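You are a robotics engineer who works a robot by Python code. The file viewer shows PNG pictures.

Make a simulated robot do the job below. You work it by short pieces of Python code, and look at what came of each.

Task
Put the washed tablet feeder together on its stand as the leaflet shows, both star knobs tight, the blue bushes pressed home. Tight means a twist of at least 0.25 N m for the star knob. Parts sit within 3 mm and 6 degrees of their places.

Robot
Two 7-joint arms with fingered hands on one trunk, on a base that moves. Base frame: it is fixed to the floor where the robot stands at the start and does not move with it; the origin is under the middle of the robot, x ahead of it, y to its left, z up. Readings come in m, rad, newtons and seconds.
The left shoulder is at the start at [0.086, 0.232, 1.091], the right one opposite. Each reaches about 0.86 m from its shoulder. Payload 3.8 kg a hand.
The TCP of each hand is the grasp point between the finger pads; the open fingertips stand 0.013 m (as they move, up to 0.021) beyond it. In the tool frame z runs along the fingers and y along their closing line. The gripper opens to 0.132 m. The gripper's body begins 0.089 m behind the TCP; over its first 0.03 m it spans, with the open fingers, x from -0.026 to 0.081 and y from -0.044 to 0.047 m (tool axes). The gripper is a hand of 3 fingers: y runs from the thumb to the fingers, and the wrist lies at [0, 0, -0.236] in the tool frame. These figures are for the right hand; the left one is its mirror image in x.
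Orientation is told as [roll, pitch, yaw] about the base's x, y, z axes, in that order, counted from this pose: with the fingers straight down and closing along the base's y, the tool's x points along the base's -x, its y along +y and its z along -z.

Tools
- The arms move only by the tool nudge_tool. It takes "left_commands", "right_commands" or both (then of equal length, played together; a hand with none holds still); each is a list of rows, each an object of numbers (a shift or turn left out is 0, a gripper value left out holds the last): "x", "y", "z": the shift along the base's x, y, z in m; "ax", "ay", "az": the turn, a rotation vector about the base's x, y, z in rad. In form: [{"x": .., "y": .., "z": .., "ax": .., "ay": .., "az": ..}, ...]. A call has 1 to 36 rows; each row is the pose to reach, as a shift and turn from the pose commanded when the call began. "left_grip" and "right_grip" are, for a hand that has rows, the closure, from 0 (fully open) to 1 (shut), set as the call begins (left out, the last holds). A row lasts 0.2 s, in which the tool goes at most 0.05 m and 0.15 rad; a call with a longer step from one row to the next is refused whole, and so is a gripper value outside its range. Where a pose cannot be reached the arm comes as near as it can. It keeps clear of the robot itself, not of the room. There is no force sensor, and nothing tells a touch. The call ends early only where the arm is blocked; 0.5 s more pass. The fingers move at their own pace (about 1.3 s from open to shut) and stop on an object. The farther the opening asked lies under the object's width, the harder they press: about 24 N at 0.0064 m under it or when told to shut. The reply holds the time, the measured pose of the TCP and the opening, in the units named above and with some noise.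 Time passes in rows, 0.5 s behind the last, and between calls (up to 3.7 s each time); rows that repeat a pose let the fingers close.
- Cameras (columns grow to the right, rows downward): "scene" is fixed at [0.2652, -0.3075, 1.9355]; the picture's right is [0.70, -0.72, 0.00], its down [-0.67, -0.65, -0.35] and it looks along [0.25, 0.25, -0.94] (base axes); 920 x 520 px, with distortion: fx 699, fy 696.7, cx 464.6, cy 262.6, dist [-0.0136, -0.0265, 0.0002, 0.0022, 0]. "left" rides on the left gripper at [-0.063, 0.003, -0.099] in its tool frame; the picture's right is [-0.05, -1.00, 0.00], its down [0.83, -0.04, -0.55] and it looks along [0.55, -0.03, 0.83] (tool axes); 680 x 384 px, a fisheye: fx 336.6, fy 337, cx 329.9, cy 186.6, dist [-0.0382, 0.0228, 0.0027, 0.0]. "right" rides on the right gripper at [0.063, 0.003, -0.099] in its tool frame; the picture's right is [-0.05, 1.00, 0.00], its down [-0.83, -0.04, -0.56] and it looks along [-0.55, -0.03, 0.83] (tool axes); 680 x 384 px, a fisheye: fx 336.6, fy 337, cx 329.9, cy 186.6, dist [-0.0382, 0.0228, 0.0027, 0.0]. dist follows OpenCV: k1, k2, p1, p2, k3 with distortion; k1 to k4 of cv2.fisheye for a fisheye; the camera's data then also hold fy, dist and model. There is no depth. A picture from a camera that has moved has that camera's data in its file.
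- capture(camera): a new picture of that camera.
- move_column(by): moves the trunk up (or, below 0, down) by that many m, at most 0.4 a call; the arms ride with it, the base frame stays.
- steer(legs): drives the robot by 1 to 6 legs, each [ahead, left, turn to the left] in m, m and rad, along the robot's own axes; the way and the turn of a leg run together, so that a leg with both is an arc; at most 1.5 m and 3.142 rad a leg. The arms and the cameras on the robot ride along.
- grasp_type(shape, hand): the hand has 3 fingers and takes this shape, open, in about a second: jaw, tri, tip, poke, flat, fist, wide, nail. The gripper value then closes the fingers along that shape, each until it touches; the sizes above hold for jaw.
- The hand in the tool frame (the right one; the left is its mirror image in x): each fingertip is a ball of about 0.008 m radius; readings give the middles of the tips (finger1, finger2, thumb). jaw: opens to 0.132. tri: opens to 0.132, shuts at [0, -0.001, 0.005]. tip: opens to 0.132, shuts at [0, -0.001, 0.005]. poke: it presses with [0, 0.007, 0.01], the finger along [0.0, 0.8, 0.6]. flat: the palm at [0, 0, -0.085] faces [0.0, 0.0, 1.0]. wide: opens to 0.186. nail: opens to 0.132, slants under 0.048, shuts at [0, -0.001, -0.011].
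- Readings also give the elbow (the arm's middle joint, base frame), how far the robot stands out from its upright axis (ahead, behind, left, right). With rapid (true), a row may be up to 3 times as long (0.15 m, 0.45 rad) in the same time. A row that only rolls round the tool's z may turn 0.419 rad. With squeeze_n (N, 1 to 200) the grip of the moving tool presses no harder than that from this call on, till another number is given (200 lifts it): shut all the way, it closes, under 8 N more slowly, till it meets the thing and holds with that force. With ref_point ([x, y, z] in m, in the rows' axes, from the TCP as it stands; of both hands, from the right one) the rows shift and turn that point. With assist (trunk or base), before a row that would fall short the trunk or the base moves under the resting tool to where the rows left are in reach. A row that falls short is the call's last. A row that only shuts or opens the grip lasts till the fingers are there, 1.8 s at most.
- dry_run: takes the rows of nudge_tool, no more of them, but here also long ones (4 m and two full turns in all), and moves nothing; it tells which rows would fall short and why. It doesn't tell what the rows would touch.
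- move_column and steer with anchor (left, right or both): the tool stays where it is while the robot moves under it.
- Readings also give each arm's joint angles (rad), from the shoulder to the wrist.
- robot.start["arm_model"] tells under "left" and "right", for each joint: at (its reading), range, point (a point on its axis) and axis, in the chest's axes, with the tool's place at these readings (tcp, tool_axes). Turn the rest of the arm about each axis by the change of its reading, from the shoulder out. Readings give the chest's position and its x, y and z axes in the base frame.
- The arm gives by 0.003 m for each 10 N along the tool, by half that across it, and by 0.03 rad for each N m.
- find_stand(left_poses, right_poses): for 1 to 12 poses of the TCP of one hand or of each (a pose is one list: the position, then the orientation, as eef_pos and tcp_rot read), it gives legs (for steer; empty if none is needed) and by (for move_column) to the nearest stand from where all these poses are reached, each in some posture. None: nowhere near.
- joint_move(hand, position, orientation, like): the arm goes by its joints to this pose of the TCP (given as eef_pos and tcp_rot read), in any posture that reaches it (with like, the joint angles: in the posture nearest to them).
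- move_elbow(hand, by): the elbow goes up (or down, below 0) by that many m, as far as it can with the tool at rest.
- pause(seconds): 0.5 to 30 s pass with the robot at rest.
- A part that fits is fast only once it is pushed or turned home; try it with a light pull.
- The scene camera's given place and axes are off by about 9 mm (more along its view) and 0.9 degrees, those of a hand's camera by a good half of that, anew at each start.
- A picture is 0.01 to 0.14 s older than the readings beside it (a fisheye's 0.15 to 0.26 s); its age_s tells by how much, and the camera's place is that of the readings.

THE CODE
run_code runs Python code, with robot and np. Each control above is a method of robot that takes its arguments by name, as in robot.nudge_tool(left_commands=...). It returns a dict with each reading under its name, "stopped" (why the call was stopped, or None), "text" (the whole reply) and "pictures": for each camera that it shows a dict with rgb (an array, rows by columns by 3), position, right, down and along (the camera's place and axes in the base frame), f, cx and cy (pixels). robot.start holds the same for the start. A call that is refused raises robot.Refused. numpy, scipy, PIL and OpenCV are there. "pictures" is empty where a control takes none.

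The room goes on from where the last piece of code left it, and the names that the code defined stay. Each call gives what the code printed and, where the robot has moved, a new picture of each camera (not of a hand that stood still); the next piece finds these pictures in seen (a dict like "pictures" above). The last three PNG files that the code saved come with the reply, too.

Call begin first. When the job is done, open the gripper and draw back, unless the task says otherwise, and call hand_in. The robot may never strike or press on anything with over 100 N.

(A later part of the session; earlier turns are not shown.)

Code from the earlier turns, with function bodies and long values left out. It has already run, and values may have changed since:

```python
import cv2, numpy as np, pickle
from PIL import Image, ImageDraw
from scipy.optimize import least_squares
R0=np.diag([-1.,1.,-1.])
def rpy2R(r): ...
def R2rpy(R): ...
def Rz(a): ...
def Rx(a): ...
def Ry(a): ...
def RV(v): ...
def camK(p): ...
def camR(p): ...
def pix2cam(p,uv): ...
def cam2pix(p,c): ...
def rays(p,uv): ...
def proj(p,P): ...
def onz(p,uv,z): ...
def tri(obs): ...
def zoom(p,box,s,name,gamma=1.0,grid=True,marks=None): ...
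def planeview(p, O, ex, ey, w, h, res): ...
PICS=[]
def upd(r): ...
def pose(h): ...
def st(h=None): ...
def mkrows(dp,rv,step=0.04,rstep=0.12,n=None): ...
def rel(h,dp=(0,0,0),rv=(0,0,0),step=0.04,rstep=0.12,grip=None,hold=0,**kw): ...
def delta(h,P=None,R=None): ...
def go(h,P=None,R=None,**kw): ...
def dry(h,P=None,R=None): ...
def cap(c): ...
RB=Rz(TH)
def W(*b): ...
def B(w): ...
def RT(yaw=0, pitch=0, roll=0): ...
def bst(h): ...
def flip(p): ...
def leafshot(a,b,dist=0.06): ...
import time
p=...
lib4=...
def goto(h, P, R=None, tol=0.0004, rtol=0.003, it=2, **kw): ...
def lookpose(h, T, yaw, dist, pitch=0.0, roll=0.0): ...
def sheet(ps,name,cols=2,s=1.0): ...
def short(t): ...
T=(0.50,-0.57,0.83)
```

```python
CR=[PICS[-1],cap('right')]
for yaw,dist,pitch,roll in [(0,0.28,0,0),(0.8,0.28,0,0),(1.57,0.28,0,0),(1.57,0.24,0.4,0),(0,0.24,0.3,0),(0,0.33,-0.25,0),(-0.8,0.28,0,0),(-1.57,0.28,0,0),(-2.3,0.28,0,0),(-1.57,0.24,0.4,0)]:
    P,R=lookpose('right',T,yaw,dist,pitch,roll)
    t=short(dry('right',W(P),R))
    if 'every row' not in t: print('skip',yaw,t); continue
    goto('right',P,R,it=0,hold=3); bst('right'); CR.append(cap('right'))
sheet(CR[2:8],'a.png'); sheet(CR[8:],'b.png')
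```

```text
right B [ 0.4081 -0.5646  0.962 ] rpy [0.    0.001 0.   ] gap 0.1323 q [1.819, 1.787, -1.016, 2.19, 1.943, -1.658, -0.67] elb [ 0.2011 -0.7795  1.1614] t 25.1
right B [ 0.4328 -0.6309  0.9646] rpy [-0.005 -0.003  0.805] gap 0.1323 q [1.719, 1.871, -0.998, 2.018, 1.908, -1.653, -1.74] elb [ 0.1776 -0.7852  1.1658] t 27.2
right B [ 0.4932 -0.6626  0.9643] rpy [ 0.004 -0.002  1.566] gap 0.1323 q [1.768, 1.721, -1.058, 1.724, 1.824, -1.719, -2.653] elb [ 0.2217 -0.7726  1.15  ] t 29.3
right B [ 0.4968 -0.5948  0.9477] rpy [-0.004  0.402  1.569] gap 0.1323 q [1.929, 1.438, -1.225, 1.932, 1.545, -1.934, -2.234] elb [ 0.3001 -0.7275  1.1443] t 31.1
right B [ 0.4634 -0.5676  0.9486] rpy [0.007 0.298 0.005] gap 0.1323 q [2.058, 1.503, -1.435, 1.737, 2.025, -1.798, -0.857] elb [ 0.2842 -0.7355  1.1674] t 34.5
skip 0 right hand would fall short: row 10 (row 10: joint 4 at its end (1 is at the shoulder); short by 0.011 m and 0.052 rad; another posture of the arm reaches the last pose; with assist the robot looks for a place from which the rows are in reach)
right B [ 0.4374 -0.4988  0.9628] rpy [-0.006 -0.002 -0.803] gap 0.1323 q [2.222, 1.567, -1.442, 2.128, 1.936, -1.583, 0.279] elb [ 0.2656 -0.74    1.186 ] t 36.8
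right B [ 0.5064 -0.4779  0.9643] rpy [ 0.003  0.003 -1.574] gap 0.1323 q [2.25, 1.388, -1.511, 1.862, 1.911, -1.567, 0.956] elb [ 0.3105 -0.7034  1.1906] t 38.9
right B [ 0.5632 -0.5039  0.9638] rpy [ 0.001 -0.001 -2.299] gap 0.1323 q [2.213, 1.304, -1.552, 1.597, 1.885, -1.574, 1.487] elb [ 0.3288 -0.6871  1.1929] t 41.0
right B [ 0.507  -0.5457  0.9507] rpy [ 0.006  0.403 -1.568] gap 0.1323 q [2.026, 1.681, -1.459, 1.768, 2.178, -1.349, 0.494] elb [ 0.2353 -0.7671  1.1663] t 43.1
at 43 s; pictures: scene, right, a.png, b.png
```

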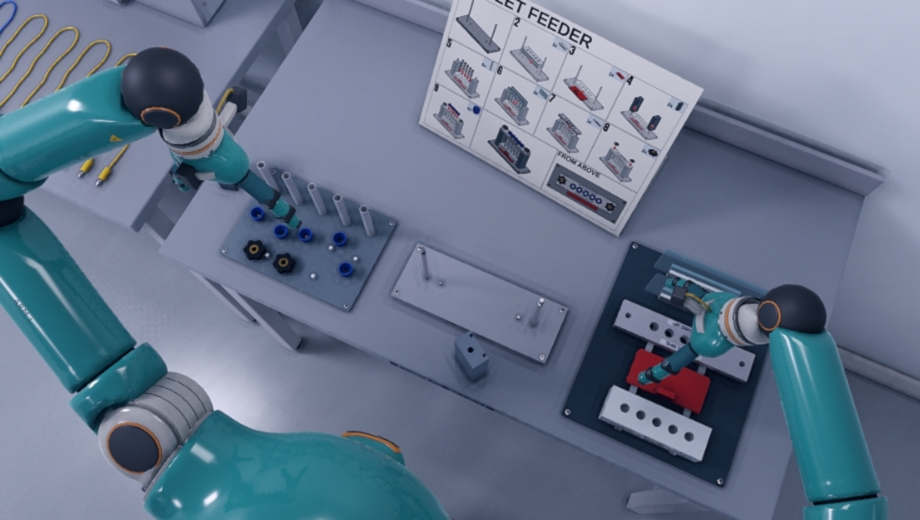

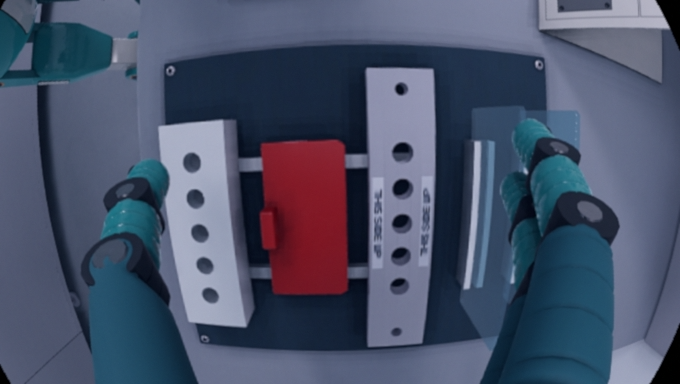

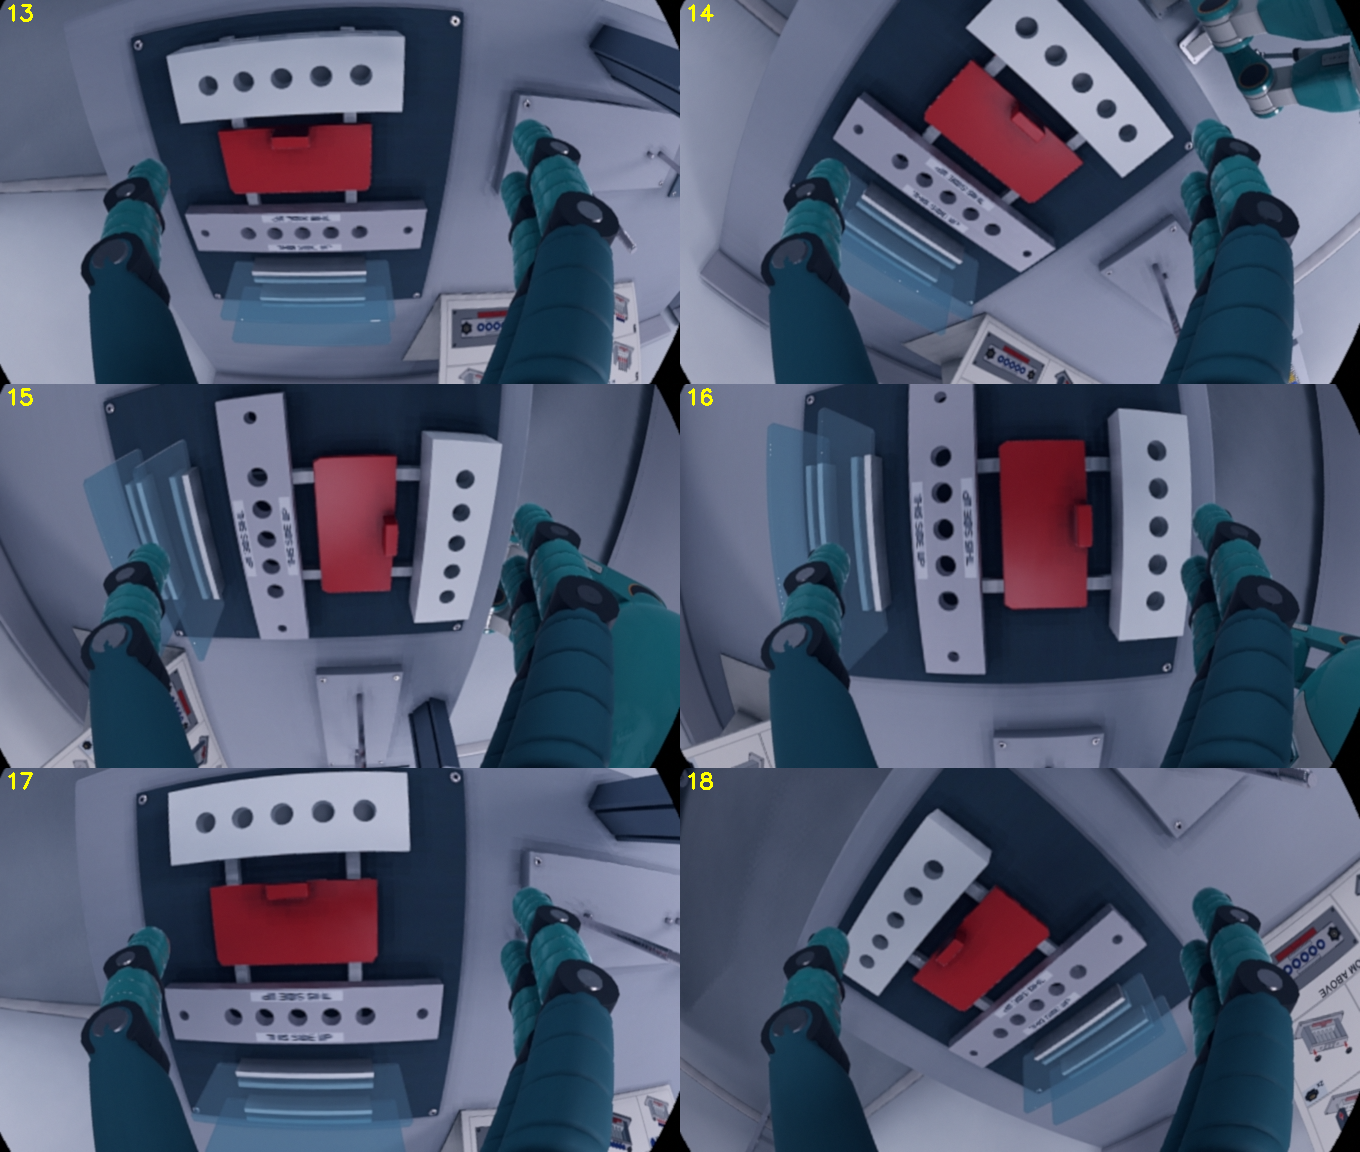

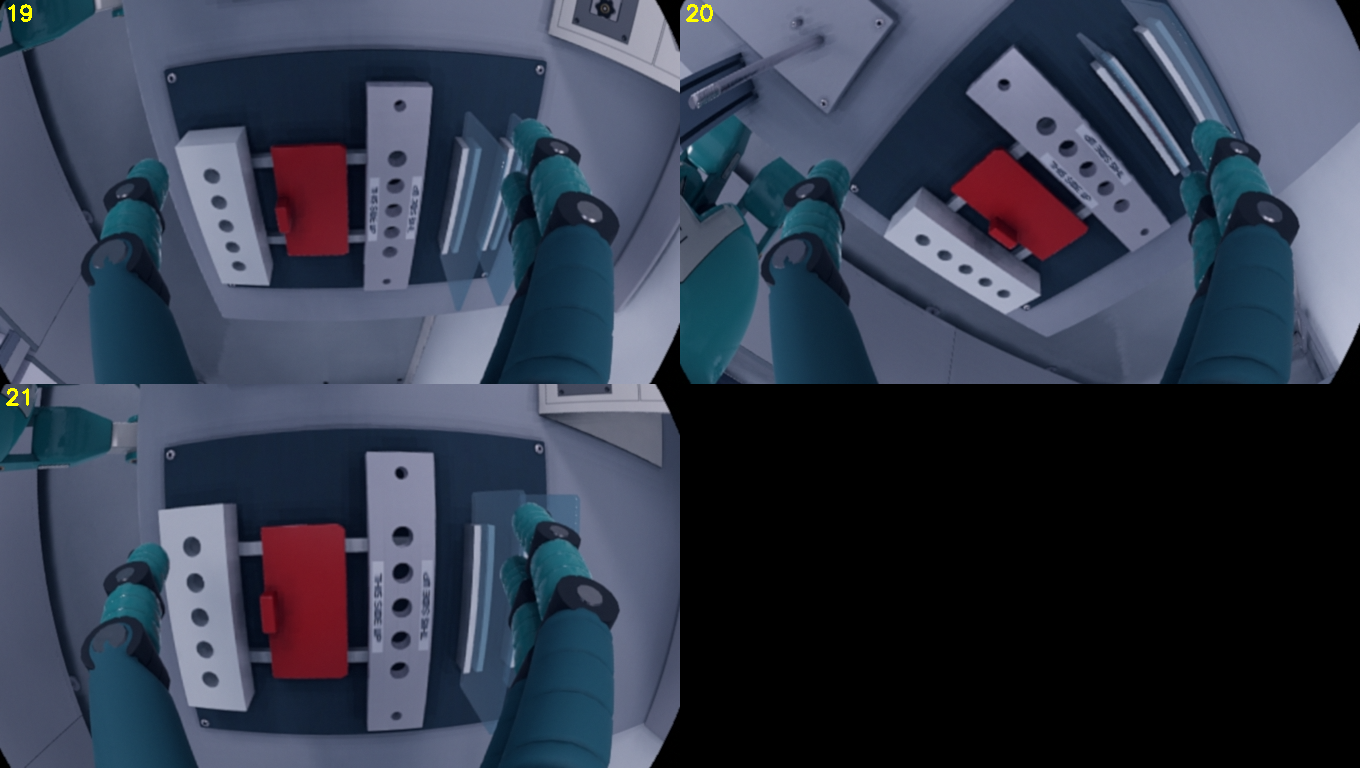

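```python
lib5=r'''
from scipy.ndimage import map_coordinates, gaussian_filter1d, gaussian_filter
CAL={'right':np.zeros(6),'left':np.zeros(6),'scene':np.zeros(6)}
def cc(p,c=None):
    # corrected copy of picture p (camera frame offsets: 3 shift, 3 rot)
    if p.get('corr') and c is None: return p
    q=dict(p); c=CAL[p['cam']] if c is None else c
    R=camR(p); q['position']=np.array(p['position'])+R@c[:3]; R=R@RV(c[3:6])
    q['right'],q['down'],q['along']=R.T; q['corr']=True
    return q
def bp(p,Pb): return proj(cc(p),W(np.array(Pb,float)))
def bz(p,uv,z): return B(onz(cc(p),uv,z))
def btri(obs):
    P,e=tri([(cc(p),uv) for p,uv in obs]); return B(P),e
def gray(p,ch=None):
    a=p['rgb'].astype(float)
    return a.mean(2) if ch is None else a@np.array(ch,float)
def samp(g,uv): return map_coordinates(g,[uv[:,1],uv[:,0]],order=1,mode='nearest')
def circ(p,C,r,pol=1,w=0.003,ch=None,ang=None,iters=2,fixr=False):
    # circle in horizontal plane at bench C. pol=1: dark inside. returns centre, radius, rms, strength
    g=gray(p,ch); C=np.array(C,float); pc=cc(p)
    a=np.linspace(0,2*np.pi,48,endpoint=False) if ang is None else ang
    r0=r
    for it in range(iters):
        rr=np.linspace(max(r-w,0.0003),r+w,61)
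        P=C+np.stack([np.cos(a)[:,None]*rr,np.sin(a)[:,None]*rr,0*a[:,None]*rr],-1)
        uv=proj(pc,W(P.reshape(-1,3)))
        if uv.min()<0 or uv[:,0].max()>g.shape[1]-1 or uv[:,1].max()>g.shape[0]-1: return None
        v=samp(g,uv).reshape(len(a),-1)
        dv=pol*gaussian_filter1d(v,3,axis=1,order=1,mode='nearest')
        k=dv.argmax(1); s=dv.max(1)
        wt=np.clip(dv-0.6*s[:,None],0,None)*(np.abs(np.arange(61)[None]-k[:,None])<10)
        re=(wt*rr).sum(1)/np.maximum(wt.sum(1),1e-9)
        E=C[:2]+np.c_[np.cos(a)*re,np.sin(a)*re]
        f=lambda x:(np.linalg.norm(E-x[:2],axis=1)-(r0 if fixr else x[2]))*1000
        s_=least_squares(f,[C[0],C[1],r],loss='cauchy',f_scale=0.25,x_scale=0.001)
        C[:2]=s_.x[:2]; r=r0 if fixr else s_.x[2]; w=min(w,0.002)
    return C,r,float(np.median(np.abs(s_.fun))),float(np.median(s))
def top(p,C,w,h,res=0.0002,gamma=1.0,name=None,grid=0.01,marks=None):
    # top view around bench point C (x up, y left), w along y, h along x
    O=np.array([C[0]+h/2,C[1]+w/2,C[2]])
    im=planeview(cc(p),W(O),W(0,-1,0),W(-1,0,0),w,h,res)
    im=(255*(im/255.)**gamma).astype(np.uint8)
    I=Image.fromarray(im); D=ImageDraw.Draw(I)
    if grid:
        for y in np.arange(np.ceil((O[1]-w)/grid),O[1]/grid)*grid:
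            X=(O[1]-y)/res; D.line([X,0,X,8],fill=(255,255,0)); D.text((X+2,8),'%d'%round(y*1000),fill=(255,255,0))
        for x in np.arange(np.ceil((O[0]-h)/grid),O[0]/grid)*grid:
            Y=(O[0]-x)/res; D.line([0,Y,8,Y],fill=(255,255,0)); D.text((10,Y-5),'%d'%round(x*1000),fill=(255,255,0))
    if marks is not None:
        for m in marks:
            X=(O[1]-m[1])/res; Y=(O[0]-m[0])/res; D.ellipse([X-1.5,Y-1.5,X+1.5,Y+1.5],fill=(0,255,0))
    if name: I.save(name)
    return I
def stack(ims,name,cols=1):
    ims=[np.array(i) for i in ims]
    H=max(i.shape[0] for i in ims); Wd=max(i.shape[1] for i in ims)
    ims=[np.pad(i,((0,H-i.shape[0]+3),(0,Wd-i.shape[1]+3),(0,0))) for i in ims]
    while len(ims)%cols: ims.append(np.zeros_like(ims[0]))
    Image.fromarray(np.vstack([np.hstack(ims[i:i+cols]) for i in range(0,len(ims),cols)])).save(name)
'''
open('lib5.py','w').write(lib5); exec(lib5)
P=PICS
w21=[(191.5,162),(195,198),(199.5,233),(204.5,265),(210,295)]; w13=[(360,74.5),(320.5,76),(281,78.5),(243,81.5),(208,85.5)]
F={}
for i in range(5):
    F['w%d'%i],e_=btri([(P[21],w21[i]),(P[13],w13[i])]); print(F['w%d'%i],e_)
t21=[(401,88),(402.5,152),(402,188),(401.5,222.5),(400.5,255),(399,286),(396,332)]; t13=[(408,230),(359.5,231.5),(331,232),(302,232.5),(274.5,233),(248,233),(205,233)]
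for i in range(7):
    F['t%d'%i],e_=btri([(P[21],t21[i]),(P[13],t13[i])]); print(F['t%d'%i],e_)
for n,a,b in [('s0',(170,71),(455,21)),('s1',(538,65),(416,295)),('s2',(204.5,339),(138,45))]:
    F[n],e_=btri([(P[21],a),(P[13],b)]); print(F[n],e_)
```

```text
[ 0.4037 -0.5452  0.8391] [2.47, 2.67]
[ 0.4036 -0.5719  0.8394] [2.48, 2.72]
[ 0.4034 -0.5989  0.8396] [2.52, 2.79]
[ 0.403  -0.6258  0.8392] [2.13, 2.39]
[ 0.4027 -0.6524  0.8393] [2.2, 2.49]
[ 0.5583 -0.4994  0.8226] [3.82, 2.9]
[ 0.5575 -0.5465  0.8224] [4.05, 3.14]
[ 0.5567 -0.5734  0.8226] [3.91, 3.07]
[ 0.5565 -0.6007  0.8221] [3.34, 2.68]
[ 0.556  -0.6274  0.8226] [3.28, 2.69]
[ 0.5552 -0.6542  0.8233] [3.75, 3.15]
[ 0.5542 -0.7     0.8244] [3.68, 3.21]
[ 0.3681 -0.4661  0.7997] [3.24, 3.63]
[ 0.7006 -0.4688  0.7945] [3.74, 2.63]
[ 0.3656 -0.7296  0.7989] [1.86, 2.25]
at 43 s; pictures: none, as the robot has not moved
```

```python
lib6=r'''
def BA(obs,F,cams=('right',),prior=True,perpic=0.0,verbose=True,fixF=()):
    # obs: list of (pic, name, uv, weight)
    names=sorted({o[1] for o in obs}-set(fixF)); pics=sorted({o[0]['id'] for o in obs})
    x0=np.r_[np.concatenate([CAL[c] for c in cams]) if cams else np.zeros(0),np.concatenate([F[n] for n in names]) if names else np.zeros(0)]
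    nc=6*len(cams); nf=3*len(names)
    if perpic: x0=np.r_[x0,np.zeros(6*len(pics))]
    by={i:[o for o in obs if o[0]['id']==i] for i in pics}
    def f(x,raw=False):
        res=[]; FF=dict(F); FF.update({n:x[nc+3*i:nc+3*i+3] for i,n in enumerate(names)})
        for j,i in enumerate(pics):
            os_=by[i]; p=os_[0][0]
            c=x[6*cams.index(p['cam']):][:6].copy() if p['cam'] in cams else CAL[p['cam']].copy()
            if perpic: c=c+x[nc+nf+6*j:][:6]
            uv=proj(cc(p,c),W(np.array([FF[o[1]] for o in os_])))
            d=uv-np.array([o[2] for o in os_])
            res.append((d*(1 if raw else np.array([o[3] for o in os_])[:,None])).ravel())
        if raw: return res
        if prior and nc: res.append(x[:nc]/np.tile([.01,.01,.01,.02,.02,.02],len(cams))*0.2)
        if perpic: res.append(x[nc+nf:]/np.tile([perpic]*3+[perpic*3]*3,len(pics))*0.2)
        return np.concatenate(res)
    s=least_squares(f,x0,loss='soft_l1',f_scale=0.4,x_scale=0.001)
    for k,c in enumerate(cams): CAL[c]=s.x[6*k:6*k+6].copy()
    for i,n in enumerate(names): F[n]=s.x[nc+3*i:nc+3*i+3].copy()
    if verbose:
        for c in cams: print(c,'CAL mm/mrad',CAL[c]*1000)
        for j,(i,r) in enumerate(zip(pics,f(s.x,True))):
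            r=r.reshape(-1,2); print(' pic',i,'n',len(r),'mean',r.mean(0).round(2),'rms',np.sqrt((r**2).mean()).round(2),(s.x[nc+nf+6*j:][:6]*1000).round(2) if perpic else '')
    return s
'''
open('lib6.py','w').write(lib6); exec(lib6)
man={21:dict(w0=w21[0],w4=w21[4],t0=t21[0],t6=t21[6]),13:dict(w0=w13[0],w4=w13[4],t0=t13[0],t6=t13[6]),
14:dict(w0=(447.5,133),w4=(345.5,27),t0=(347,253),t6=(178,129)),
15:dict(w0=(446.5,212),w4=(465,95.5),t0=(282,244),t6=(250,33.5)),
16:dict(w0=(475.5,217),w4=(476.5,66.5),t0=(273,272.5),t6=(260,13)),
17:dict(w0=(364,42.5),w4=(205,54),t0=(422.5,245.5),t6=(184,247)),
18:dict(w0=(253,101.5),w4=(186.5,193),t0=(437.5,171.5),t6=(293.5,285)),
19:dict(w0=(211.5,176),w4=(238,265.5),t0=(399.5,105.5),t6=(387,281.5)),
20:dict(w0=(242.5,240),w4=(323,293),t0=(323.5,84.5),t6=(464.5,232))}
obs=[(P[i],n,uv,1) for i,d in man.items() for n,uv in d.items()]
s=BA(obs,F)
for i in range(1,4): F['w%d'%i]=F['w0']+(F['w4']-F['w0'])*i/4
for it in range(2):
    obs=[]
    for p in CR[1:]:
        for n in ['w0','w1','w2','w3','w4','t0','t6']:
            r0=0.0072 if n[0]=='w' else 0.0043
            c=circ(p,F[n],r0)
            if c is None or c[2]>0.2 or abs(c[1]-r0)>0.001: print('bad',p['id'],n,c); continue
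            obs.append((p,n,bp(p,c[0])[0],1))
            if it==1 and n in('w2','t0'): print(p['id'],n,c)
    s=BA(obs,F)
for n in ['w0','w1','w2','w3','w4','t0','t6']: print(n,F[n])
obsR=obs
```

```text
right CAL mm/mrad [ -2.5539  -1.451    4.5669  -9.385   -5.7825 -25.3476]
 pic 13 n 4 mean [-0.29  0.13] rms 0.3 
 pic 14 n 4 mean [ 0.45 -1.3 ] rms 1.07 
 pic 15 n 4 mean [0.26 0.13] rms 0.48 
 pic 16 n 4 mean [-1.39  0.1 ] rms 1.03 
 pic 17 n 4 mean [ 0.11 -0.04] rms 0.29 
 pic 18 n 4 mean [0.39 0.14] rms 0.4 
 pic 19 n 4 mean [ 0.06 -0.38] rms 0.49 
 pic 20 n 4 mean [0.12 1.11] rms 0.88 
 pic 21 n 4 mean [-0.3  -0.25] rms 0.45 
bad 12 t6 (array([ 0.5538, -0.6968,  0.83  ]), np.float64(0.0023657839119466556), 0.260670649815145, 0.08870430324358228)
bad 19 w4 (array([ 0.4043, -0.6541,  0.8455]), np.float64(0.00684280376637978), 0.23216889057141915, 1.785324727321623)
bad 19 t6 (array([ 0.5523, -0.6961,  0.83  ]), np.float64(0.004050092057694653), 0.2501786962149871, 1.39713627837752)
right CAL mm/mrad [ -1.5749  -2.004    1.7914 -12.7027  -9.2954  -3.1523]
 pic 12 n 6 mean [-0.1  -0.16] rms 0.23 
 pic 13 n 7 mean [-0.11  0.36] rms 0.31 
 pic 14 n 7 mean [ 0.28 -1.52] rms 1.12 
 pic 15 n 7 mean [ 0.35 -0.04] rms 0.39 
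 pic 16 n 7 mean [-1.64  0.19] rms 1.18 
 pic 17 n 7 mean [0.02 0.02] rms 0.19 
 pic 18 n 7 mean [0.48 0.1 ] rms 0.46 
 pic 19 n 5 mean [ 0.11 -0.11] rms 0.16 
 pic 20 n 7 mean [0.04 0.83] rms 0.63 
 pic 21 n 7 mean [-0.29 -0.53] rms 0.55 
12 w2 (array([ 0.4028, -0.5997,  0.8459]), np.float64(0.007042176157161585), 0.10881621936582442, 2.7469812974359415)
12 t0 (array([ 0.5534, -0.5036,  0.8296]), np.float64(0.004021259897023225), 0.18131973540956364, 1.7734178023689502)
bad 12 t6 (array([ 0.5513, -0.6975,  0.8303]), np.float64(0.005500726919268773), 0.4950717264030559, 0.1607678440785152)
13 w2 (array([ 0.4024, -0.5996,  0.8459]), np.float64(0.007125480129552569), 0.06183992871692515, 4.308042029943508)
13 t0 (array([ 0.5527, -0.5036,  0.8296]), np.float64(0.004010893426423704), 0.10105371724664211, 2.162717443379864)
14 w2 (array([ 0.4036, -0.5991,  0.8459]), np.float64(0.0071506381558489205), 0.05526459021009582, 4.90738143365207)
14 t0 (array([ 0.5546, -0.5022,  0.8296]), np.float64(0.004083467558614616), 0.14709792488070686, 2.4786337048006644)
15 w2 (array([ 0.4031, -0.5997,  0.8459]), np.float64(0.006970325415033215), 0.08424168145980708, 4.020344440141214)
15 t0 (array([ 0.5523, -0.5046,  0.8296]), np.float64(0.004220343360118144), 0.14257553825099134, 2.485504190822974)
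16 w2 (array([ 0.4014, -0.6   ,  0.8459]), np.float64(0.007104163309000534), 0.0676020166630602, 4.114165159286433)
16 t0 (array([ 0.5515, -0.5039,  0.8296]), np.float64(0.004435562665585467), 0.0861924923438403, 3.0144487095301224)
17 w2 (array([ 0.4026, -0.5997,  0.8459]), np.float64(0.007154497263351723), 0.049108691515918707, 4.212702986208799)
17 t0 (array([ 0.5531, -0.5039,  0.8296]), np.float64(0.004513088266380409), 0.0820653193855242, 2.839770562300888)
18 w2 (array([ 0.4023, -0.5999,  0.8459]), np.float64(0.007010177711376257), 0.0819862668402847, 2.843456378906386)
18 t0 (array([ 0.5517, -0.5042,  0.8296]), np.float64(0.00434918409256458), 0.12098304814785274, 2.2985587607387243)
19 w2 (array([ 0.4026, -0.5999,  0.8459]), np.float64(0.00699726195155878), 0.13946483612240368, 2.1891099820126403)
19 t0 (array([ 0.5524, -0.5041,  0.8296]), np.float64(0.004558477314805834), 0.0813895274007605, 2.3532012495107173)
bad 19 t6 (array([ 0.5505, -0.6999,  0.8303]), np.float64(0.0042345687193547366), 0.23116248744716167, 1.369732009467611)
20 w2 (array([ 0.4038, -0.5988,  0.8459]), np.float64(0.006777387411029397), 0.10838343114432519, 2.249622773647739)
bad 20 w3 (array([ 0.4034, -0.6248,  0.8459]), np.float64(0.0067108191388924035), 0.21599973581517107, 2.0691179624205898)
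20 t0 (array([ 0.5527, -0.5033,  0.8296]), np.float64(0.00439551076334939), 0.06864871013763504, 3.106167052405972)
21 w2 (array([ 0.4028, -0.6   ,  0.8459]), np.float64(0.007080404339860491), 0.10313588039774632, 3.228273279953146)
21 t0 (array([ 0.5531, -0.5045,  0.8296]), np.float64(0.0044425439579524545), 0.05658670133304239, 3.557652554082603)
right CAL mm/mrad [ -1.5987  -1.6846   2.0364 -11.2312  -9.2249  -3.7551]
 pic 12 n 6 mean [-0.08 -0.16] rms 0.23 
 pic 13 n 7 mean [-0.12  0.36] rms 0.31 
 pic 14 n 7 mean [ 0.27 -1.53] rms 1.12 
 pic 15 n 7 mean [ 0.36 -0.03] rms 0.39 
 pic 16 n 7 mean [-1.61  0.18] rms 1.15 
 pic 17 n 7 mean [0.03 0.02] rms 0.18 
 pic 18 n 7 mean [0.48 0.13] rms 0.46 
 pic 19 n 6 mean [ 0.11 -0.11] rms 0.16 
 pic 20 n 6 mean [0.06 0.92] rms 0.7 
 pic 21 n 7 mean [-0.31 -0.46] rms 0.51 
w0 [ 0.4033 -0.5476  0.8457]
w1 [ 0.403  -0.5737  0.8458]
w2 [ 0.4028 -0.5998  0.8458]
w3 [ 0.4025 -0.6259  0.8459]
w4 [ 0.4022 -0.6519  0.8458]
t0 [ 0.5526 -0.5039  0.8294]
t6 [ 0.5501 -0.6985  0.83  ]
at 43 s; pictures: none, as the robot has not moved
```

```python
goto('right',(0.48,-0.5,1.02),RT(-1.57),it=0)
T=(0.47,-0.26,0.84); CS=[]
for yaw,dist,pitch,roll in [(-1.57,0.33,0,0),(-0.8,0.33,0,0),(0,0.33,0,0),(0,0.29,0.35,0),(0.8,0.33,0,0),(1.57,0.33,0,0)]:
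    P_,R=lookpose('right',T,yaw,dist,pitch,roll)
    t=short(dry('right',W(P_),R))
    if 'every row' not in t: print('skip',yaw,t); continue
    goto('right',P_,R,it=0,hold=3); bst('right'); CS.append(cap('right'))
sheet(CS,'a.png')
```

```text
right B [ 0.4744 -0.1376  1.0165] rpy [-0.007 -0.003 -1.567] gap 0.1323 q [2.457, 0.459, -1.443, 1.297, 2.021, -1.604, 1.368] elb [ 0.392  -0.4242  1.2284] t 47.2
right B [ 0.3916 -0.1712  1.0139] rpy [ 0.002 -0.001 -0.807] gap 0.1323 q [2.429, 0.597, -1.304, 1.716, 2.007, -1.602, 0.913] elb [ 0.3947 -0.4722  1.2287] t 49.3
right B [ 0.3504 -0.2562  1.0163] rpy [-0.002 -0.002  0.004] gap 0.1323 q [2.313, 0.817, -1.136, 2.054, 2.032, -1.674, 0.243] elb [ 0.3952 -0.5501  1.2088] t 51.4
right B [ 0.4265 -0.2516  1.0069] rpy [0.006 0.358 0.002] gap 0.1323 q [2.166, 0.724, -1.161, 1.543, 2.142, -1.843, -0.145] elb [ 0.4159 -0.5292  1.1594] t 52.8
right B [ 0.3824 -0.3426  1.0141] rpy [-0.005  0.001  0.801] gap 0.1323 q [2.171, 1.075, -1.04, 2.136, 2.023, -1.763, -0.738] elb [ 0.3748 -0.6325  1.1823] t 55.1
right B [ 0.4644 -0.3789  1.015 ] rpy [ 0.001 -0.005  1.57 ] gap 0.1323 q [2.105, 1.133, -1.079, 1.904, 1.915, -1.806, -1.822] elb [ 0.3656 -0.6527  1.1705] t 57.2
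at 57 s; pictures: scene, right, a.png
```

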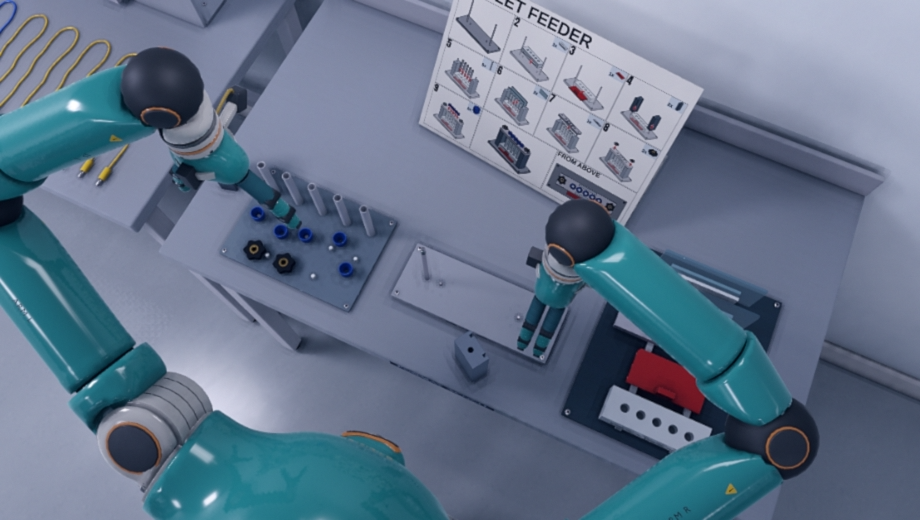

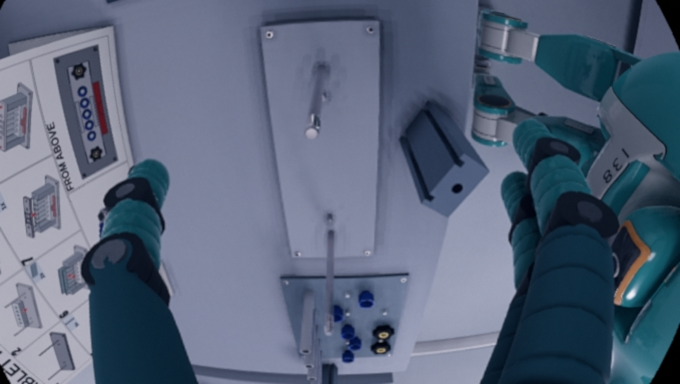

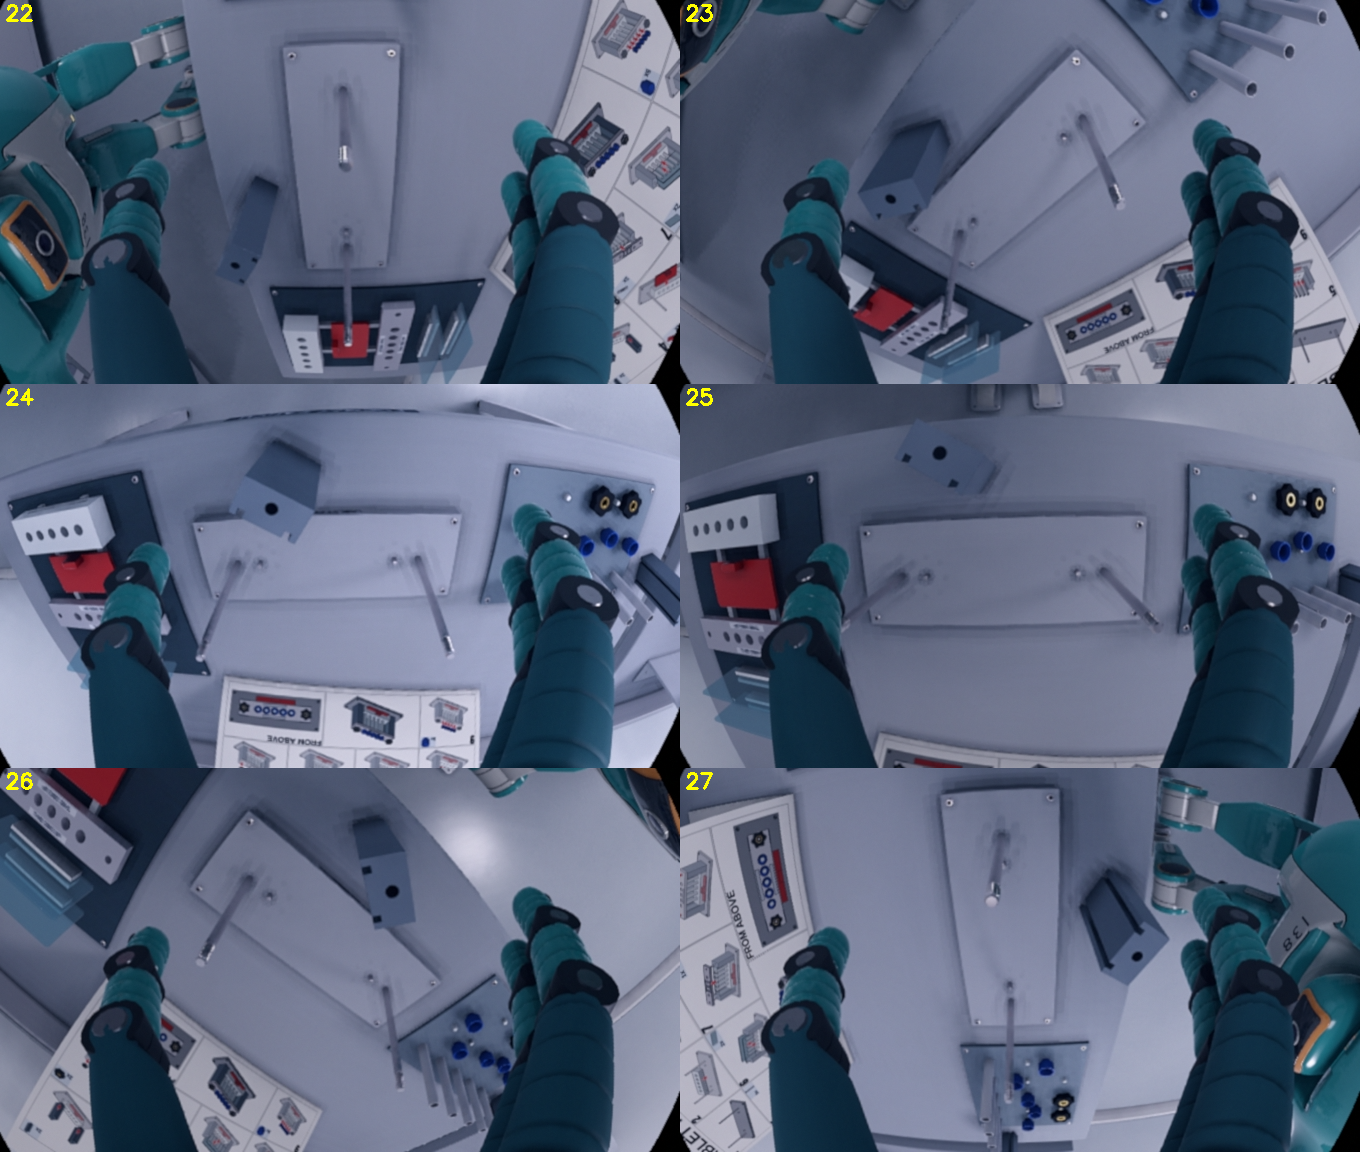

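```python
man={22:dict(aFL=(291.5,56),aBL=(391,53),aFR=(311,264),aBR=(380,264),pR=(347,232),rL=(344.5,165.5),rR=(348.5,342),hA=(235,265.5)),
23:dict(aFL=(396,61),aBL=(456,123),aBR=(292,264),pL=(384,137),pR=(294,222),rL=(439.5,204.5),hA=(210.5,199)),
24:dict(aFL=(454,137.5),aBL=(444,211),aFR=(200,145),aBR=(213,212),pL=(393.5,178.5),pR=(260,181),rL=(450.5,270),rR=(200.5,274),hA=(271,125)),
25:dict(aFL=(459,141),aBL=(454,235),aFR=(187.5,149.5),aBR=(196,236),pL=(398,190),pR=(245.5,194),hA=(259.5,69)),
26:dict(aFL=(432,215),aBL=(376,254),aFR=(251,53),aBR=(200,120),pL=(370,210),pR=(269,129),rR=(201,194),rL=(400,317),hA=(392,123.5)),
27:dict(aFL=(367.5,253),aBL=(298.5,254),aFR=(370,30),aBR=(270,35),pL=(330,216),rR=(312,133),rL=(329,331),hA=(457,188.5))}
for n in ['aFL','aBL','aFR','aBR','pL','pR','rL','rR','hA']:
    F[n],e_=btri([(P[i],d[n]) for i,d in man.items() if n in d]); print(n,F[n],e_)
def crops(ps,names,name,hw=12,s=7):
    ims=[]
    for n in names:
        for p in ps:
            X=F[n] if isinstance(n,str) else n
            u,v=bp(p,X)[0]; x0=int(round(u))-hw; y0=int(round(v))-hw
            im=np.pad(p['rgb'],((60,60),(60,60),(0,0)))
            if not(-40<u<im.shape[1]-80 and -40<v<im.shape[0]-80): ims.append(np.zeros((2*hw*s,2*hw*s,3),np.uint8)); continue
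            I=zoom(im,(x0+60,y0+60,x0+60+2*hw,y0+60+2*hw),s,None,grid=False,marks=[(u+60,v+60)])
            ImageDraw.Draw(I).text((2,2),'%s %d %.1f %.1f'%(n if isinstance(n,str) else '',p['id'],u,v),fill=(255,255,0)); ims.append(I)
    stack(ims,name,cols=len(ps))
crops(CS,['aFL','aBL','aFR','aBR'],'a.png',s=9)
crops(CS,['pL','pR','rL','rR','hA'],'b.png',s=9)
```

```text
aFL [ 0.4352 -0.1377  0.8161] [0.99, 1.74, 0.96, 2.31, 1.04, 1.4]
aBL [ 0.5245 -0.1388  0.8177] [2.36, 2.88, 4.07, 6.3, 2.41, 3.62]
aFR [ 0.432  -0.4014  0.8137] [1.23, 1.42, 2.47, 1.39, 1.11]
aBR [ 0.52   -0.4035  0.8167] [0.58, 0.53, 3.33, 3.81, 2.76, 2.04]
pL [ 0.4795 -0.1996  0.8183] [1.22, 2.25, 3.6, 0.51, 2.87]
pR [ 0.4786 -0.3417  0.8184] [0.25, 0.78, 0.52, 1.64, 1.18]
rL [ 0.4785 -0.174   0.9499] [2.97, 1.27, 2.13, 1.66, 0.33]
rR [ 0.4771 -0.368   0.9509] [0.34, 1.31, 0.99, 2.01]
hA [ 0.3747 -0.2991  0.9103] [1.05, 1.25, 1.59, 2.12, 1.19, 1.2]
at 57 s; pictures: a.png, b.png
```

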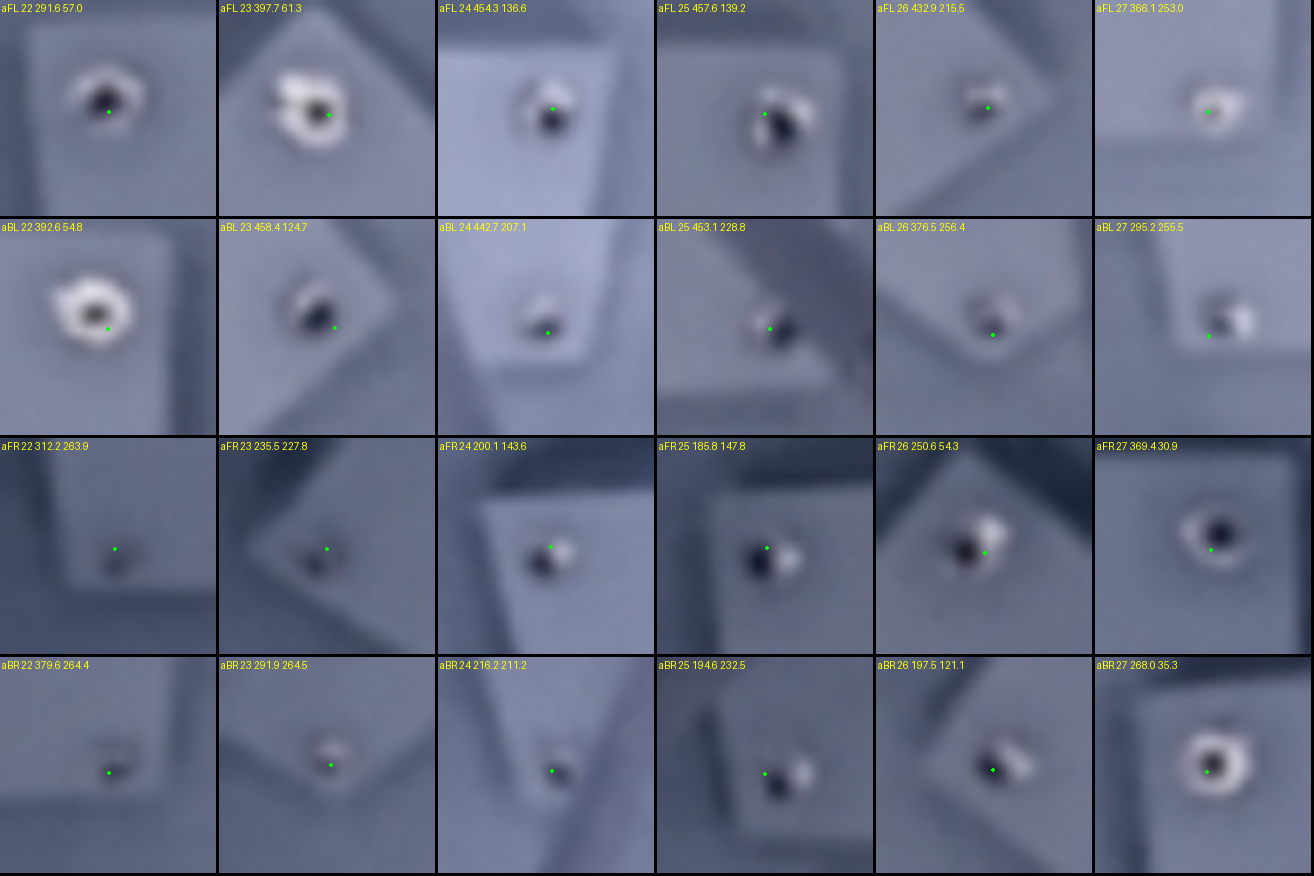

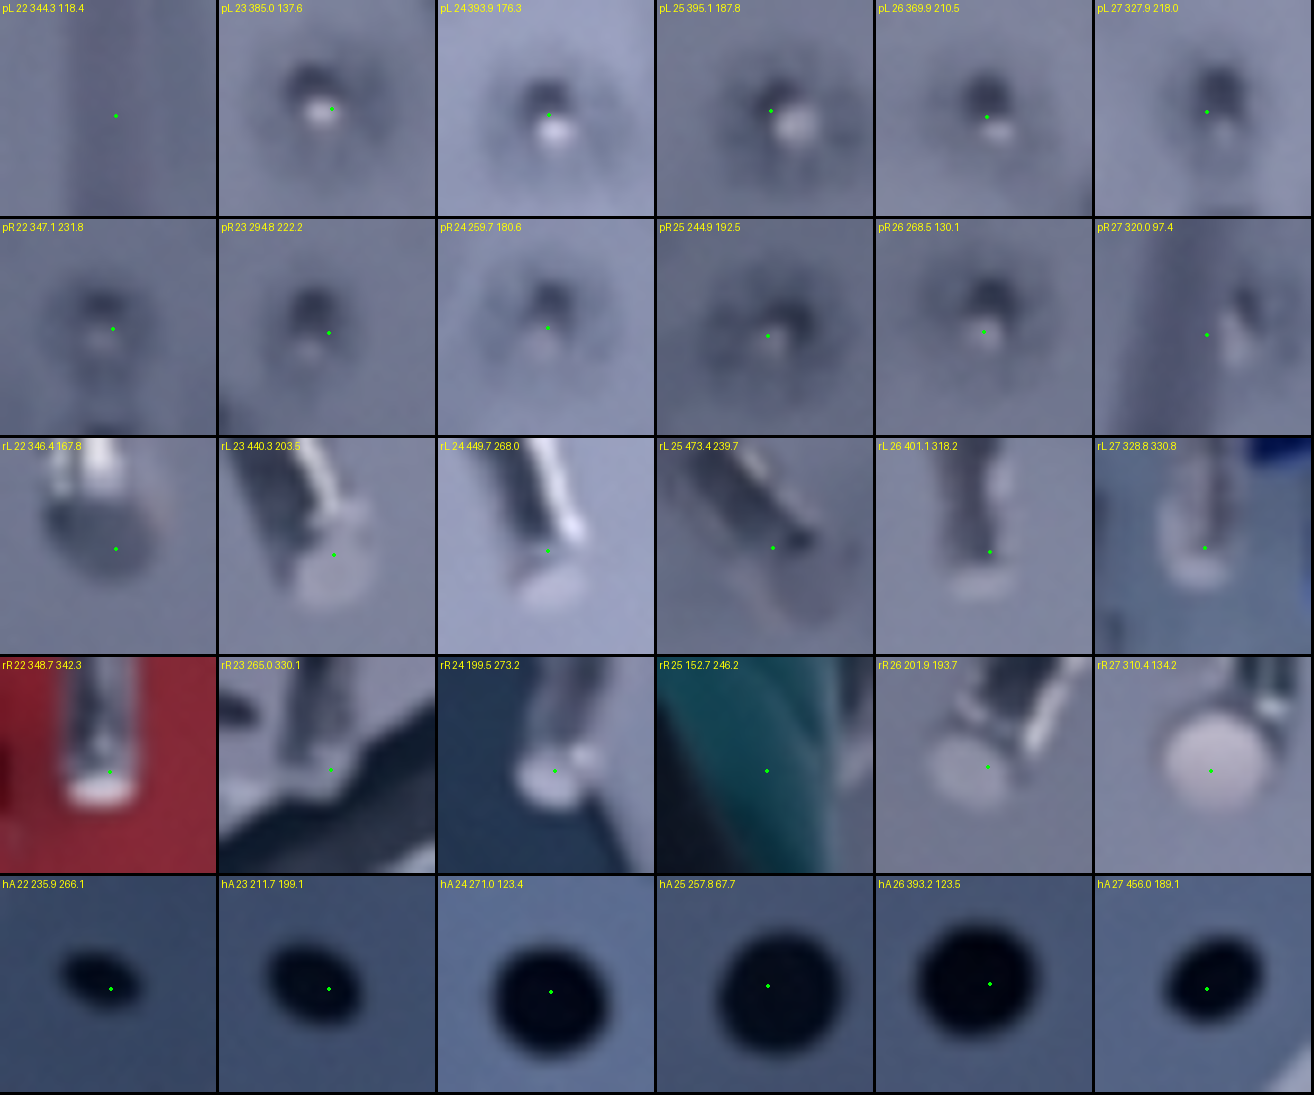

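```python
lib7=r'''
def blob(p,uv,rad=3.5,sig=1.2,pol=-1):
    g=gray(p); u,v=uv
    if not(10<u<g.shape[1]-10 and 10<v<g.shape[0]-10): return None
    x0=int(u)-10; y0=int(v)-10
    c=g[y0:y0+21,x0:x0+21]; d=pol*(gaussian_filter(c,sig*0.6)-gaussian_filter(c,sig*1.8))
    gx,gy=np.meshgrid(np.arange(-rad,rad+.01,0.1)+u-x0,np.arange(-rad,rad+.01,0.1)+v-y0)
    z=map_coordinates(d,[gy,gx],order=3); k=np.unravel_index(z.argmax(),z.shape)
    if min(k)==0 or max(k)==z.shape[0]-1: return None
    return np.array([gx[k]+x0,gy[k]+y0]),z[k]
def fingermask(p,uv):
    u,v=np.round(uv).astype(int); c=p['rgb'][max(v-6,0):v+7,max(u-6,0):u+7].astype(float).reshape(-1,3)
    if len(c)==0: return True
    return np.mean((c[:,1]>1.6*c[:,0])&(c[:,1]>0.85*c[:,2]))>0.05
'''
open('lib7.py','w').write(lib7); exec(lib7)
F['s0'],e_=btri([(P[21],(170,71)),(P[13],(455,21)),(P[19],(172,77))]); print(F['s0'],e_)
F['s1'],e_=btri([(P[21],(538,65)),(P[13],(416,295)),(P[19],(540,70))]); print(F['s1'],e_)
F['s2'],e_=btri([(P[21],(204.5,339)),(P[13],(138,45)),(P[17],(142,31))]); print(F['s2'],e_)
F['s3'],e_=btri([(P[15],(110,24)),(P[16],(130,16)),(P[17],(196,342))]); print(F['s3'],e_)
F['l0'],e_=btri([(P[24],(516,87)),(P[25],(515,87)),(P[27],(403,280))]); print(F['l0'],e_)
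F['l1'],e_=btri([(P[23],(513,93)),(P[24],(487,215)),(P[27],(287,283))]); print(F['l1'],e_)
for n in ['aFL','aBL','aFR','aBR']: F[n][2]=0.817
RP=CR[1:]+CS+[P[10]]
def screwobs(ps,names,rad=3.5,thr=2.5):
    ob=[]
    for p in ps:
        for n in names:
            uv=bp(p,F[n])[0]
            dist=np.linalg.norm(B(p['position'])-F[n])
            if dist>0.45 or fingermask(p,uv): continue
            b=blob(p,uv,rad,sig=max(1.0,0.3/dist*1.1))
            if b is not None and b[1]>thr: ob.append((p,n,b[0],0.6))
    return ob
SN=['aFL','aBL','aFR','aBR','s0','s1','s2','s3','l0','l1']
for it in range(2):
    obs=obsR+screwobs(RP,SN)
    for p in CS:
        c=circ(p,F['hA'],0.0045); obs.append((p,'hA',bp(p,c[0])[0],1))
    s=BA(obs,F,perpic=0.0007,verbose=it==1)
for n in SN+['hA','w0','w4','t0','t6']: print(n,F[n],sum(o[1]==n for o in obs))
obsR2=obs
```

```text
[ 0.3693 -0.4718  0.8065] [0.85, 0.92, 0.23]
[ 0.685  -0.4757  0.8076] [1.13, 0.64, 0.35]
[ 0.3665 -0.7254  0.8092] [1.06, 1.01, 0.31]
[ 0.6778 -0.7286  0.8101] [1.0, 0.9, 1.22]
[ 0.381  -0.0694  0.8088] [0.57, 1.18, 0.58]
[ 0.5463 -0.0722  0.8097] [0.53, 0.8, 0.69]
right CAL mm/mrad [ -0.8171  -0.8123   3.3387  -7.1871 -12.0236  -8.2844]
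 pic 10 n 5 mean [ 0.01 -0.02] rms 0.08 [ 0.22 -0.34 -0.26  1.1   0.32  1.87]
 pic 12 n 9 mean [-0.05  0.  ] rms 0.14 [ 0.12 -0.85  1.93  0.35 -2.87 -0.44]
 pic 13 n 10 mean [-0.01  0.01] rms 0.13 [-0.12 -0.03  0.24 -0.74 -0.13 -1.28]
 pic 14 n 11 mean [-0.03 -0.04] rms 0.22 [ 0.11 -0.4   0.4   3.62  0.42 -0.67]
 pic 15 n 12 mean [-0.16  0.09] rms 0.93 [ 0.22 -0.11 -0.68 -1.23  0.18 -0.69]
 pic 16 n 12 mean [ 0.12 -0.02] rms 0.41 [-0.95  0.25  0.38  0.61 -0.6   0.75]
 pic 17 n 10 mean [-0.04  0.11] rms 0.37 [-0.05 -0.13  0.52  0.17 -0.38 -0.45]
 pic 18 n 10 mean [-0.1  -0.37] rms 0.78 [ 0.97  0.36 -0.11  0.62 -1.89  2.  ]
 pic 19 n 10 mean [0.48 0.06] rms 0.81 [-1.14  0.16 -0.3   0.35  4.55  0.42]
 pic 20 n 9 mean [-0.03  0.  ] rms 0.11 [ 0.44  0.44 -0.8  -2.03 -0.93  0.21]
 pic 21 n 10 mean [ 0.01 -0.03] rms 0.33 [-0.51 -0.02  0.07  1.52 -0.05 -1.65]
 pic 22 n 5 mean [-0.06 -0.  ] rms 0.16 [ 0.73  0.64  0.49 -1.49 -0.26  0.1 ]
 pic 23 n 6 mean [0.03 0.01] rms 0.09 [ 0.65  0.24 -0.13 -0.6   1.8   0.82]
 pic 24 n 8 mean [0.01 0.02] rms 0.11 [-0.07 -0.53 -1.25 -0.1   0.62 -0.35]
 pic 25 n 8 mean [-0.01  0.01] rms 0.11 [-0.64 -0.66  0.21  0.97 -2.16  0.54]
 pic 26 n 6 mean [-0.01  0.  ] rms 0.08 [ 0.64  0.24 -0.17 -0.42  0.7  -0.93]
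 pic 27 n 5 mean [0.5 0.2] rms 1.04 [-0.9   0.61 -0.14 -2.42  1.32 -0.17]
aFL [ 0.4351 -0.138   0.8157] 8
aBL [ 0.5233 -0.1387  0.8161] 7
aFR [ 0.4327 -0.4022  0.8161] 14
aBR [ 0.5206 -0.4029  0.8164] 14
s0 [ 0.369  -0.4727  0.8083] 9
s1 [ 0.6835 -0.4747  0.81  ] 6
s2 [ 0.3675 -0.7249  0.811 ] 5
s3 [ 0.6777 -0.7281  0.8118] 3
l0 [ 0.3805 -0.0698  0.8084] 3
l1 [ 0.5487 -0.071   0.8085] 4
hA [ 0.375  -0.2992  0.9102] 6
w0 [ 0.4036 -0.548   0.8455] 10
w4 [ 0.4029 -0.6519  0.8456] 10
t0 [ 0.552  -0.5042  0.829 ] 10
t6 [ 0.5503 -0.698   0.8294] 8
at 57 s; pictures: none, as the robot has not moved
```

```python
goto('right',(0.42,-0.58,1.03),RT(0.8),it=0)
T=(0.46,0.06,0.83); CL=[]
for yaw,dist,pitch,roll in [(0,0.32,0,0),(0.8,0.32,0,0),(1.57,0.32,0,0),(1.57,0.28,-0.35,0),(2.3,0.32,0,0),(0.8,0.28,-0.35,0),(-0.8,0.32,0,0),(-1.57,0.32,0,0),(-2.3,0.32,0,0),(-1.57,0.28,-0.35,0)]:
    P_,R=lookpose('left',T,yaw,dist,pitch,roll)
    t=short(dry('left',W(P_),R))
    if 'every row' not in t: print('skip',yaw,P_,t); continue
    goto('left',P_,R,it=0,hold=3); bst('left'); CL.append(cap('left'))
sheet(CL[:6],'a.png'); 
if len(CL)>6: sheet(CL[6:],'b.png')
```

```text
left B [0.5723 0.0672 0.9973] rpy [-0.001  0.     0.005] gap 0.1322 q [2.262, 1.36, -1.55, 1.47, -1.243, 1.667, -0.974] elb [0.3122 0.2119 1.1944] t 61.3
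left B [0.5354 0.1446 0.9963] rpy [0.  0.  0.8] gap 0.1322 q [2.293, 1.569, -1.62, 1.55, -1.244, 1.67, -0.318] elb [0.2592 0.2493 1.1944] t 63.4
left B [0.4537 0.1755 0.9987] rpy [0.002 0.005 1.573] gap 0.1322 q [2.306, 1.838, -1.585, 1.829, -1.241, 1.714, 0.478] elb [0.1803 0.2842 1.1847] t 65.5
left B [0.4535 0.0996 0.9854] rpy [-0.006 -0.356  1.562] gap 0.1322 q [2.354, 1.559, -1.62, 2.054, -1.408, 1.829, 0.922] elb [0.2582 0.2464 1.2042] t 66.9
left B [0.38   0.1415 0.9982] rpy [0.004 0.002 2.3  ] gap 0.1322 q [2.344, 1.998, -1.538, 2.136, -1.176, 1.733, 1.377] elb [0.1294 0.3005 1.1758] t 69.0
left B [0.4839 0.0924 0.9886] rpy [ 0.005 -0.35   0.799] gap 0.1322 q [2.354, 1.648, -1.604, 2.131, -1.531, 1.628, 0.171] elb [0.2339 0.2602 1.2013] t 72.3
left B [ 0.5445 -0.0166  0.9958] rpy [-0.001  0.001 -0.801] gap 0.1322 q [2.288, 1.281, -1.511, 1.641, -1.211, 1.639, -1.524] elb [0.3284 0.1873 1.1985] t 76.2
left B [ 0.4682 -0.0529  0.996 ] rpy [-0.001 -0.003 -1.568] gap 0.1322 q [2.25, 1.337, -1.388, 1.957, -1.18, 1.634, -2.016] elb [0.3165 0.2031 1.202 ] t 78.3
left B [ 0.3901 -0.0308  0.998 ] rpy [ 0.002 -0.001 -2.301] gap 0.1322 q [2.227, 1.524, -1.272, 2.244, -1.101, 1.648, -2.628] elb [0.2665 0.2431 1.1938] t 80.4
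left B [0.4636 0.0171 0.9861] rpy [-0.003 -0.347 -1.566] gap 0.1322 q [2.079, 1.702, -1.353, 1.944, -0.988, 1.421, -2.424] elb [0.2251 0.2699 1.1751] t 82.5
at 83 s; pictures: scene, right, left, a.png, b.png
```

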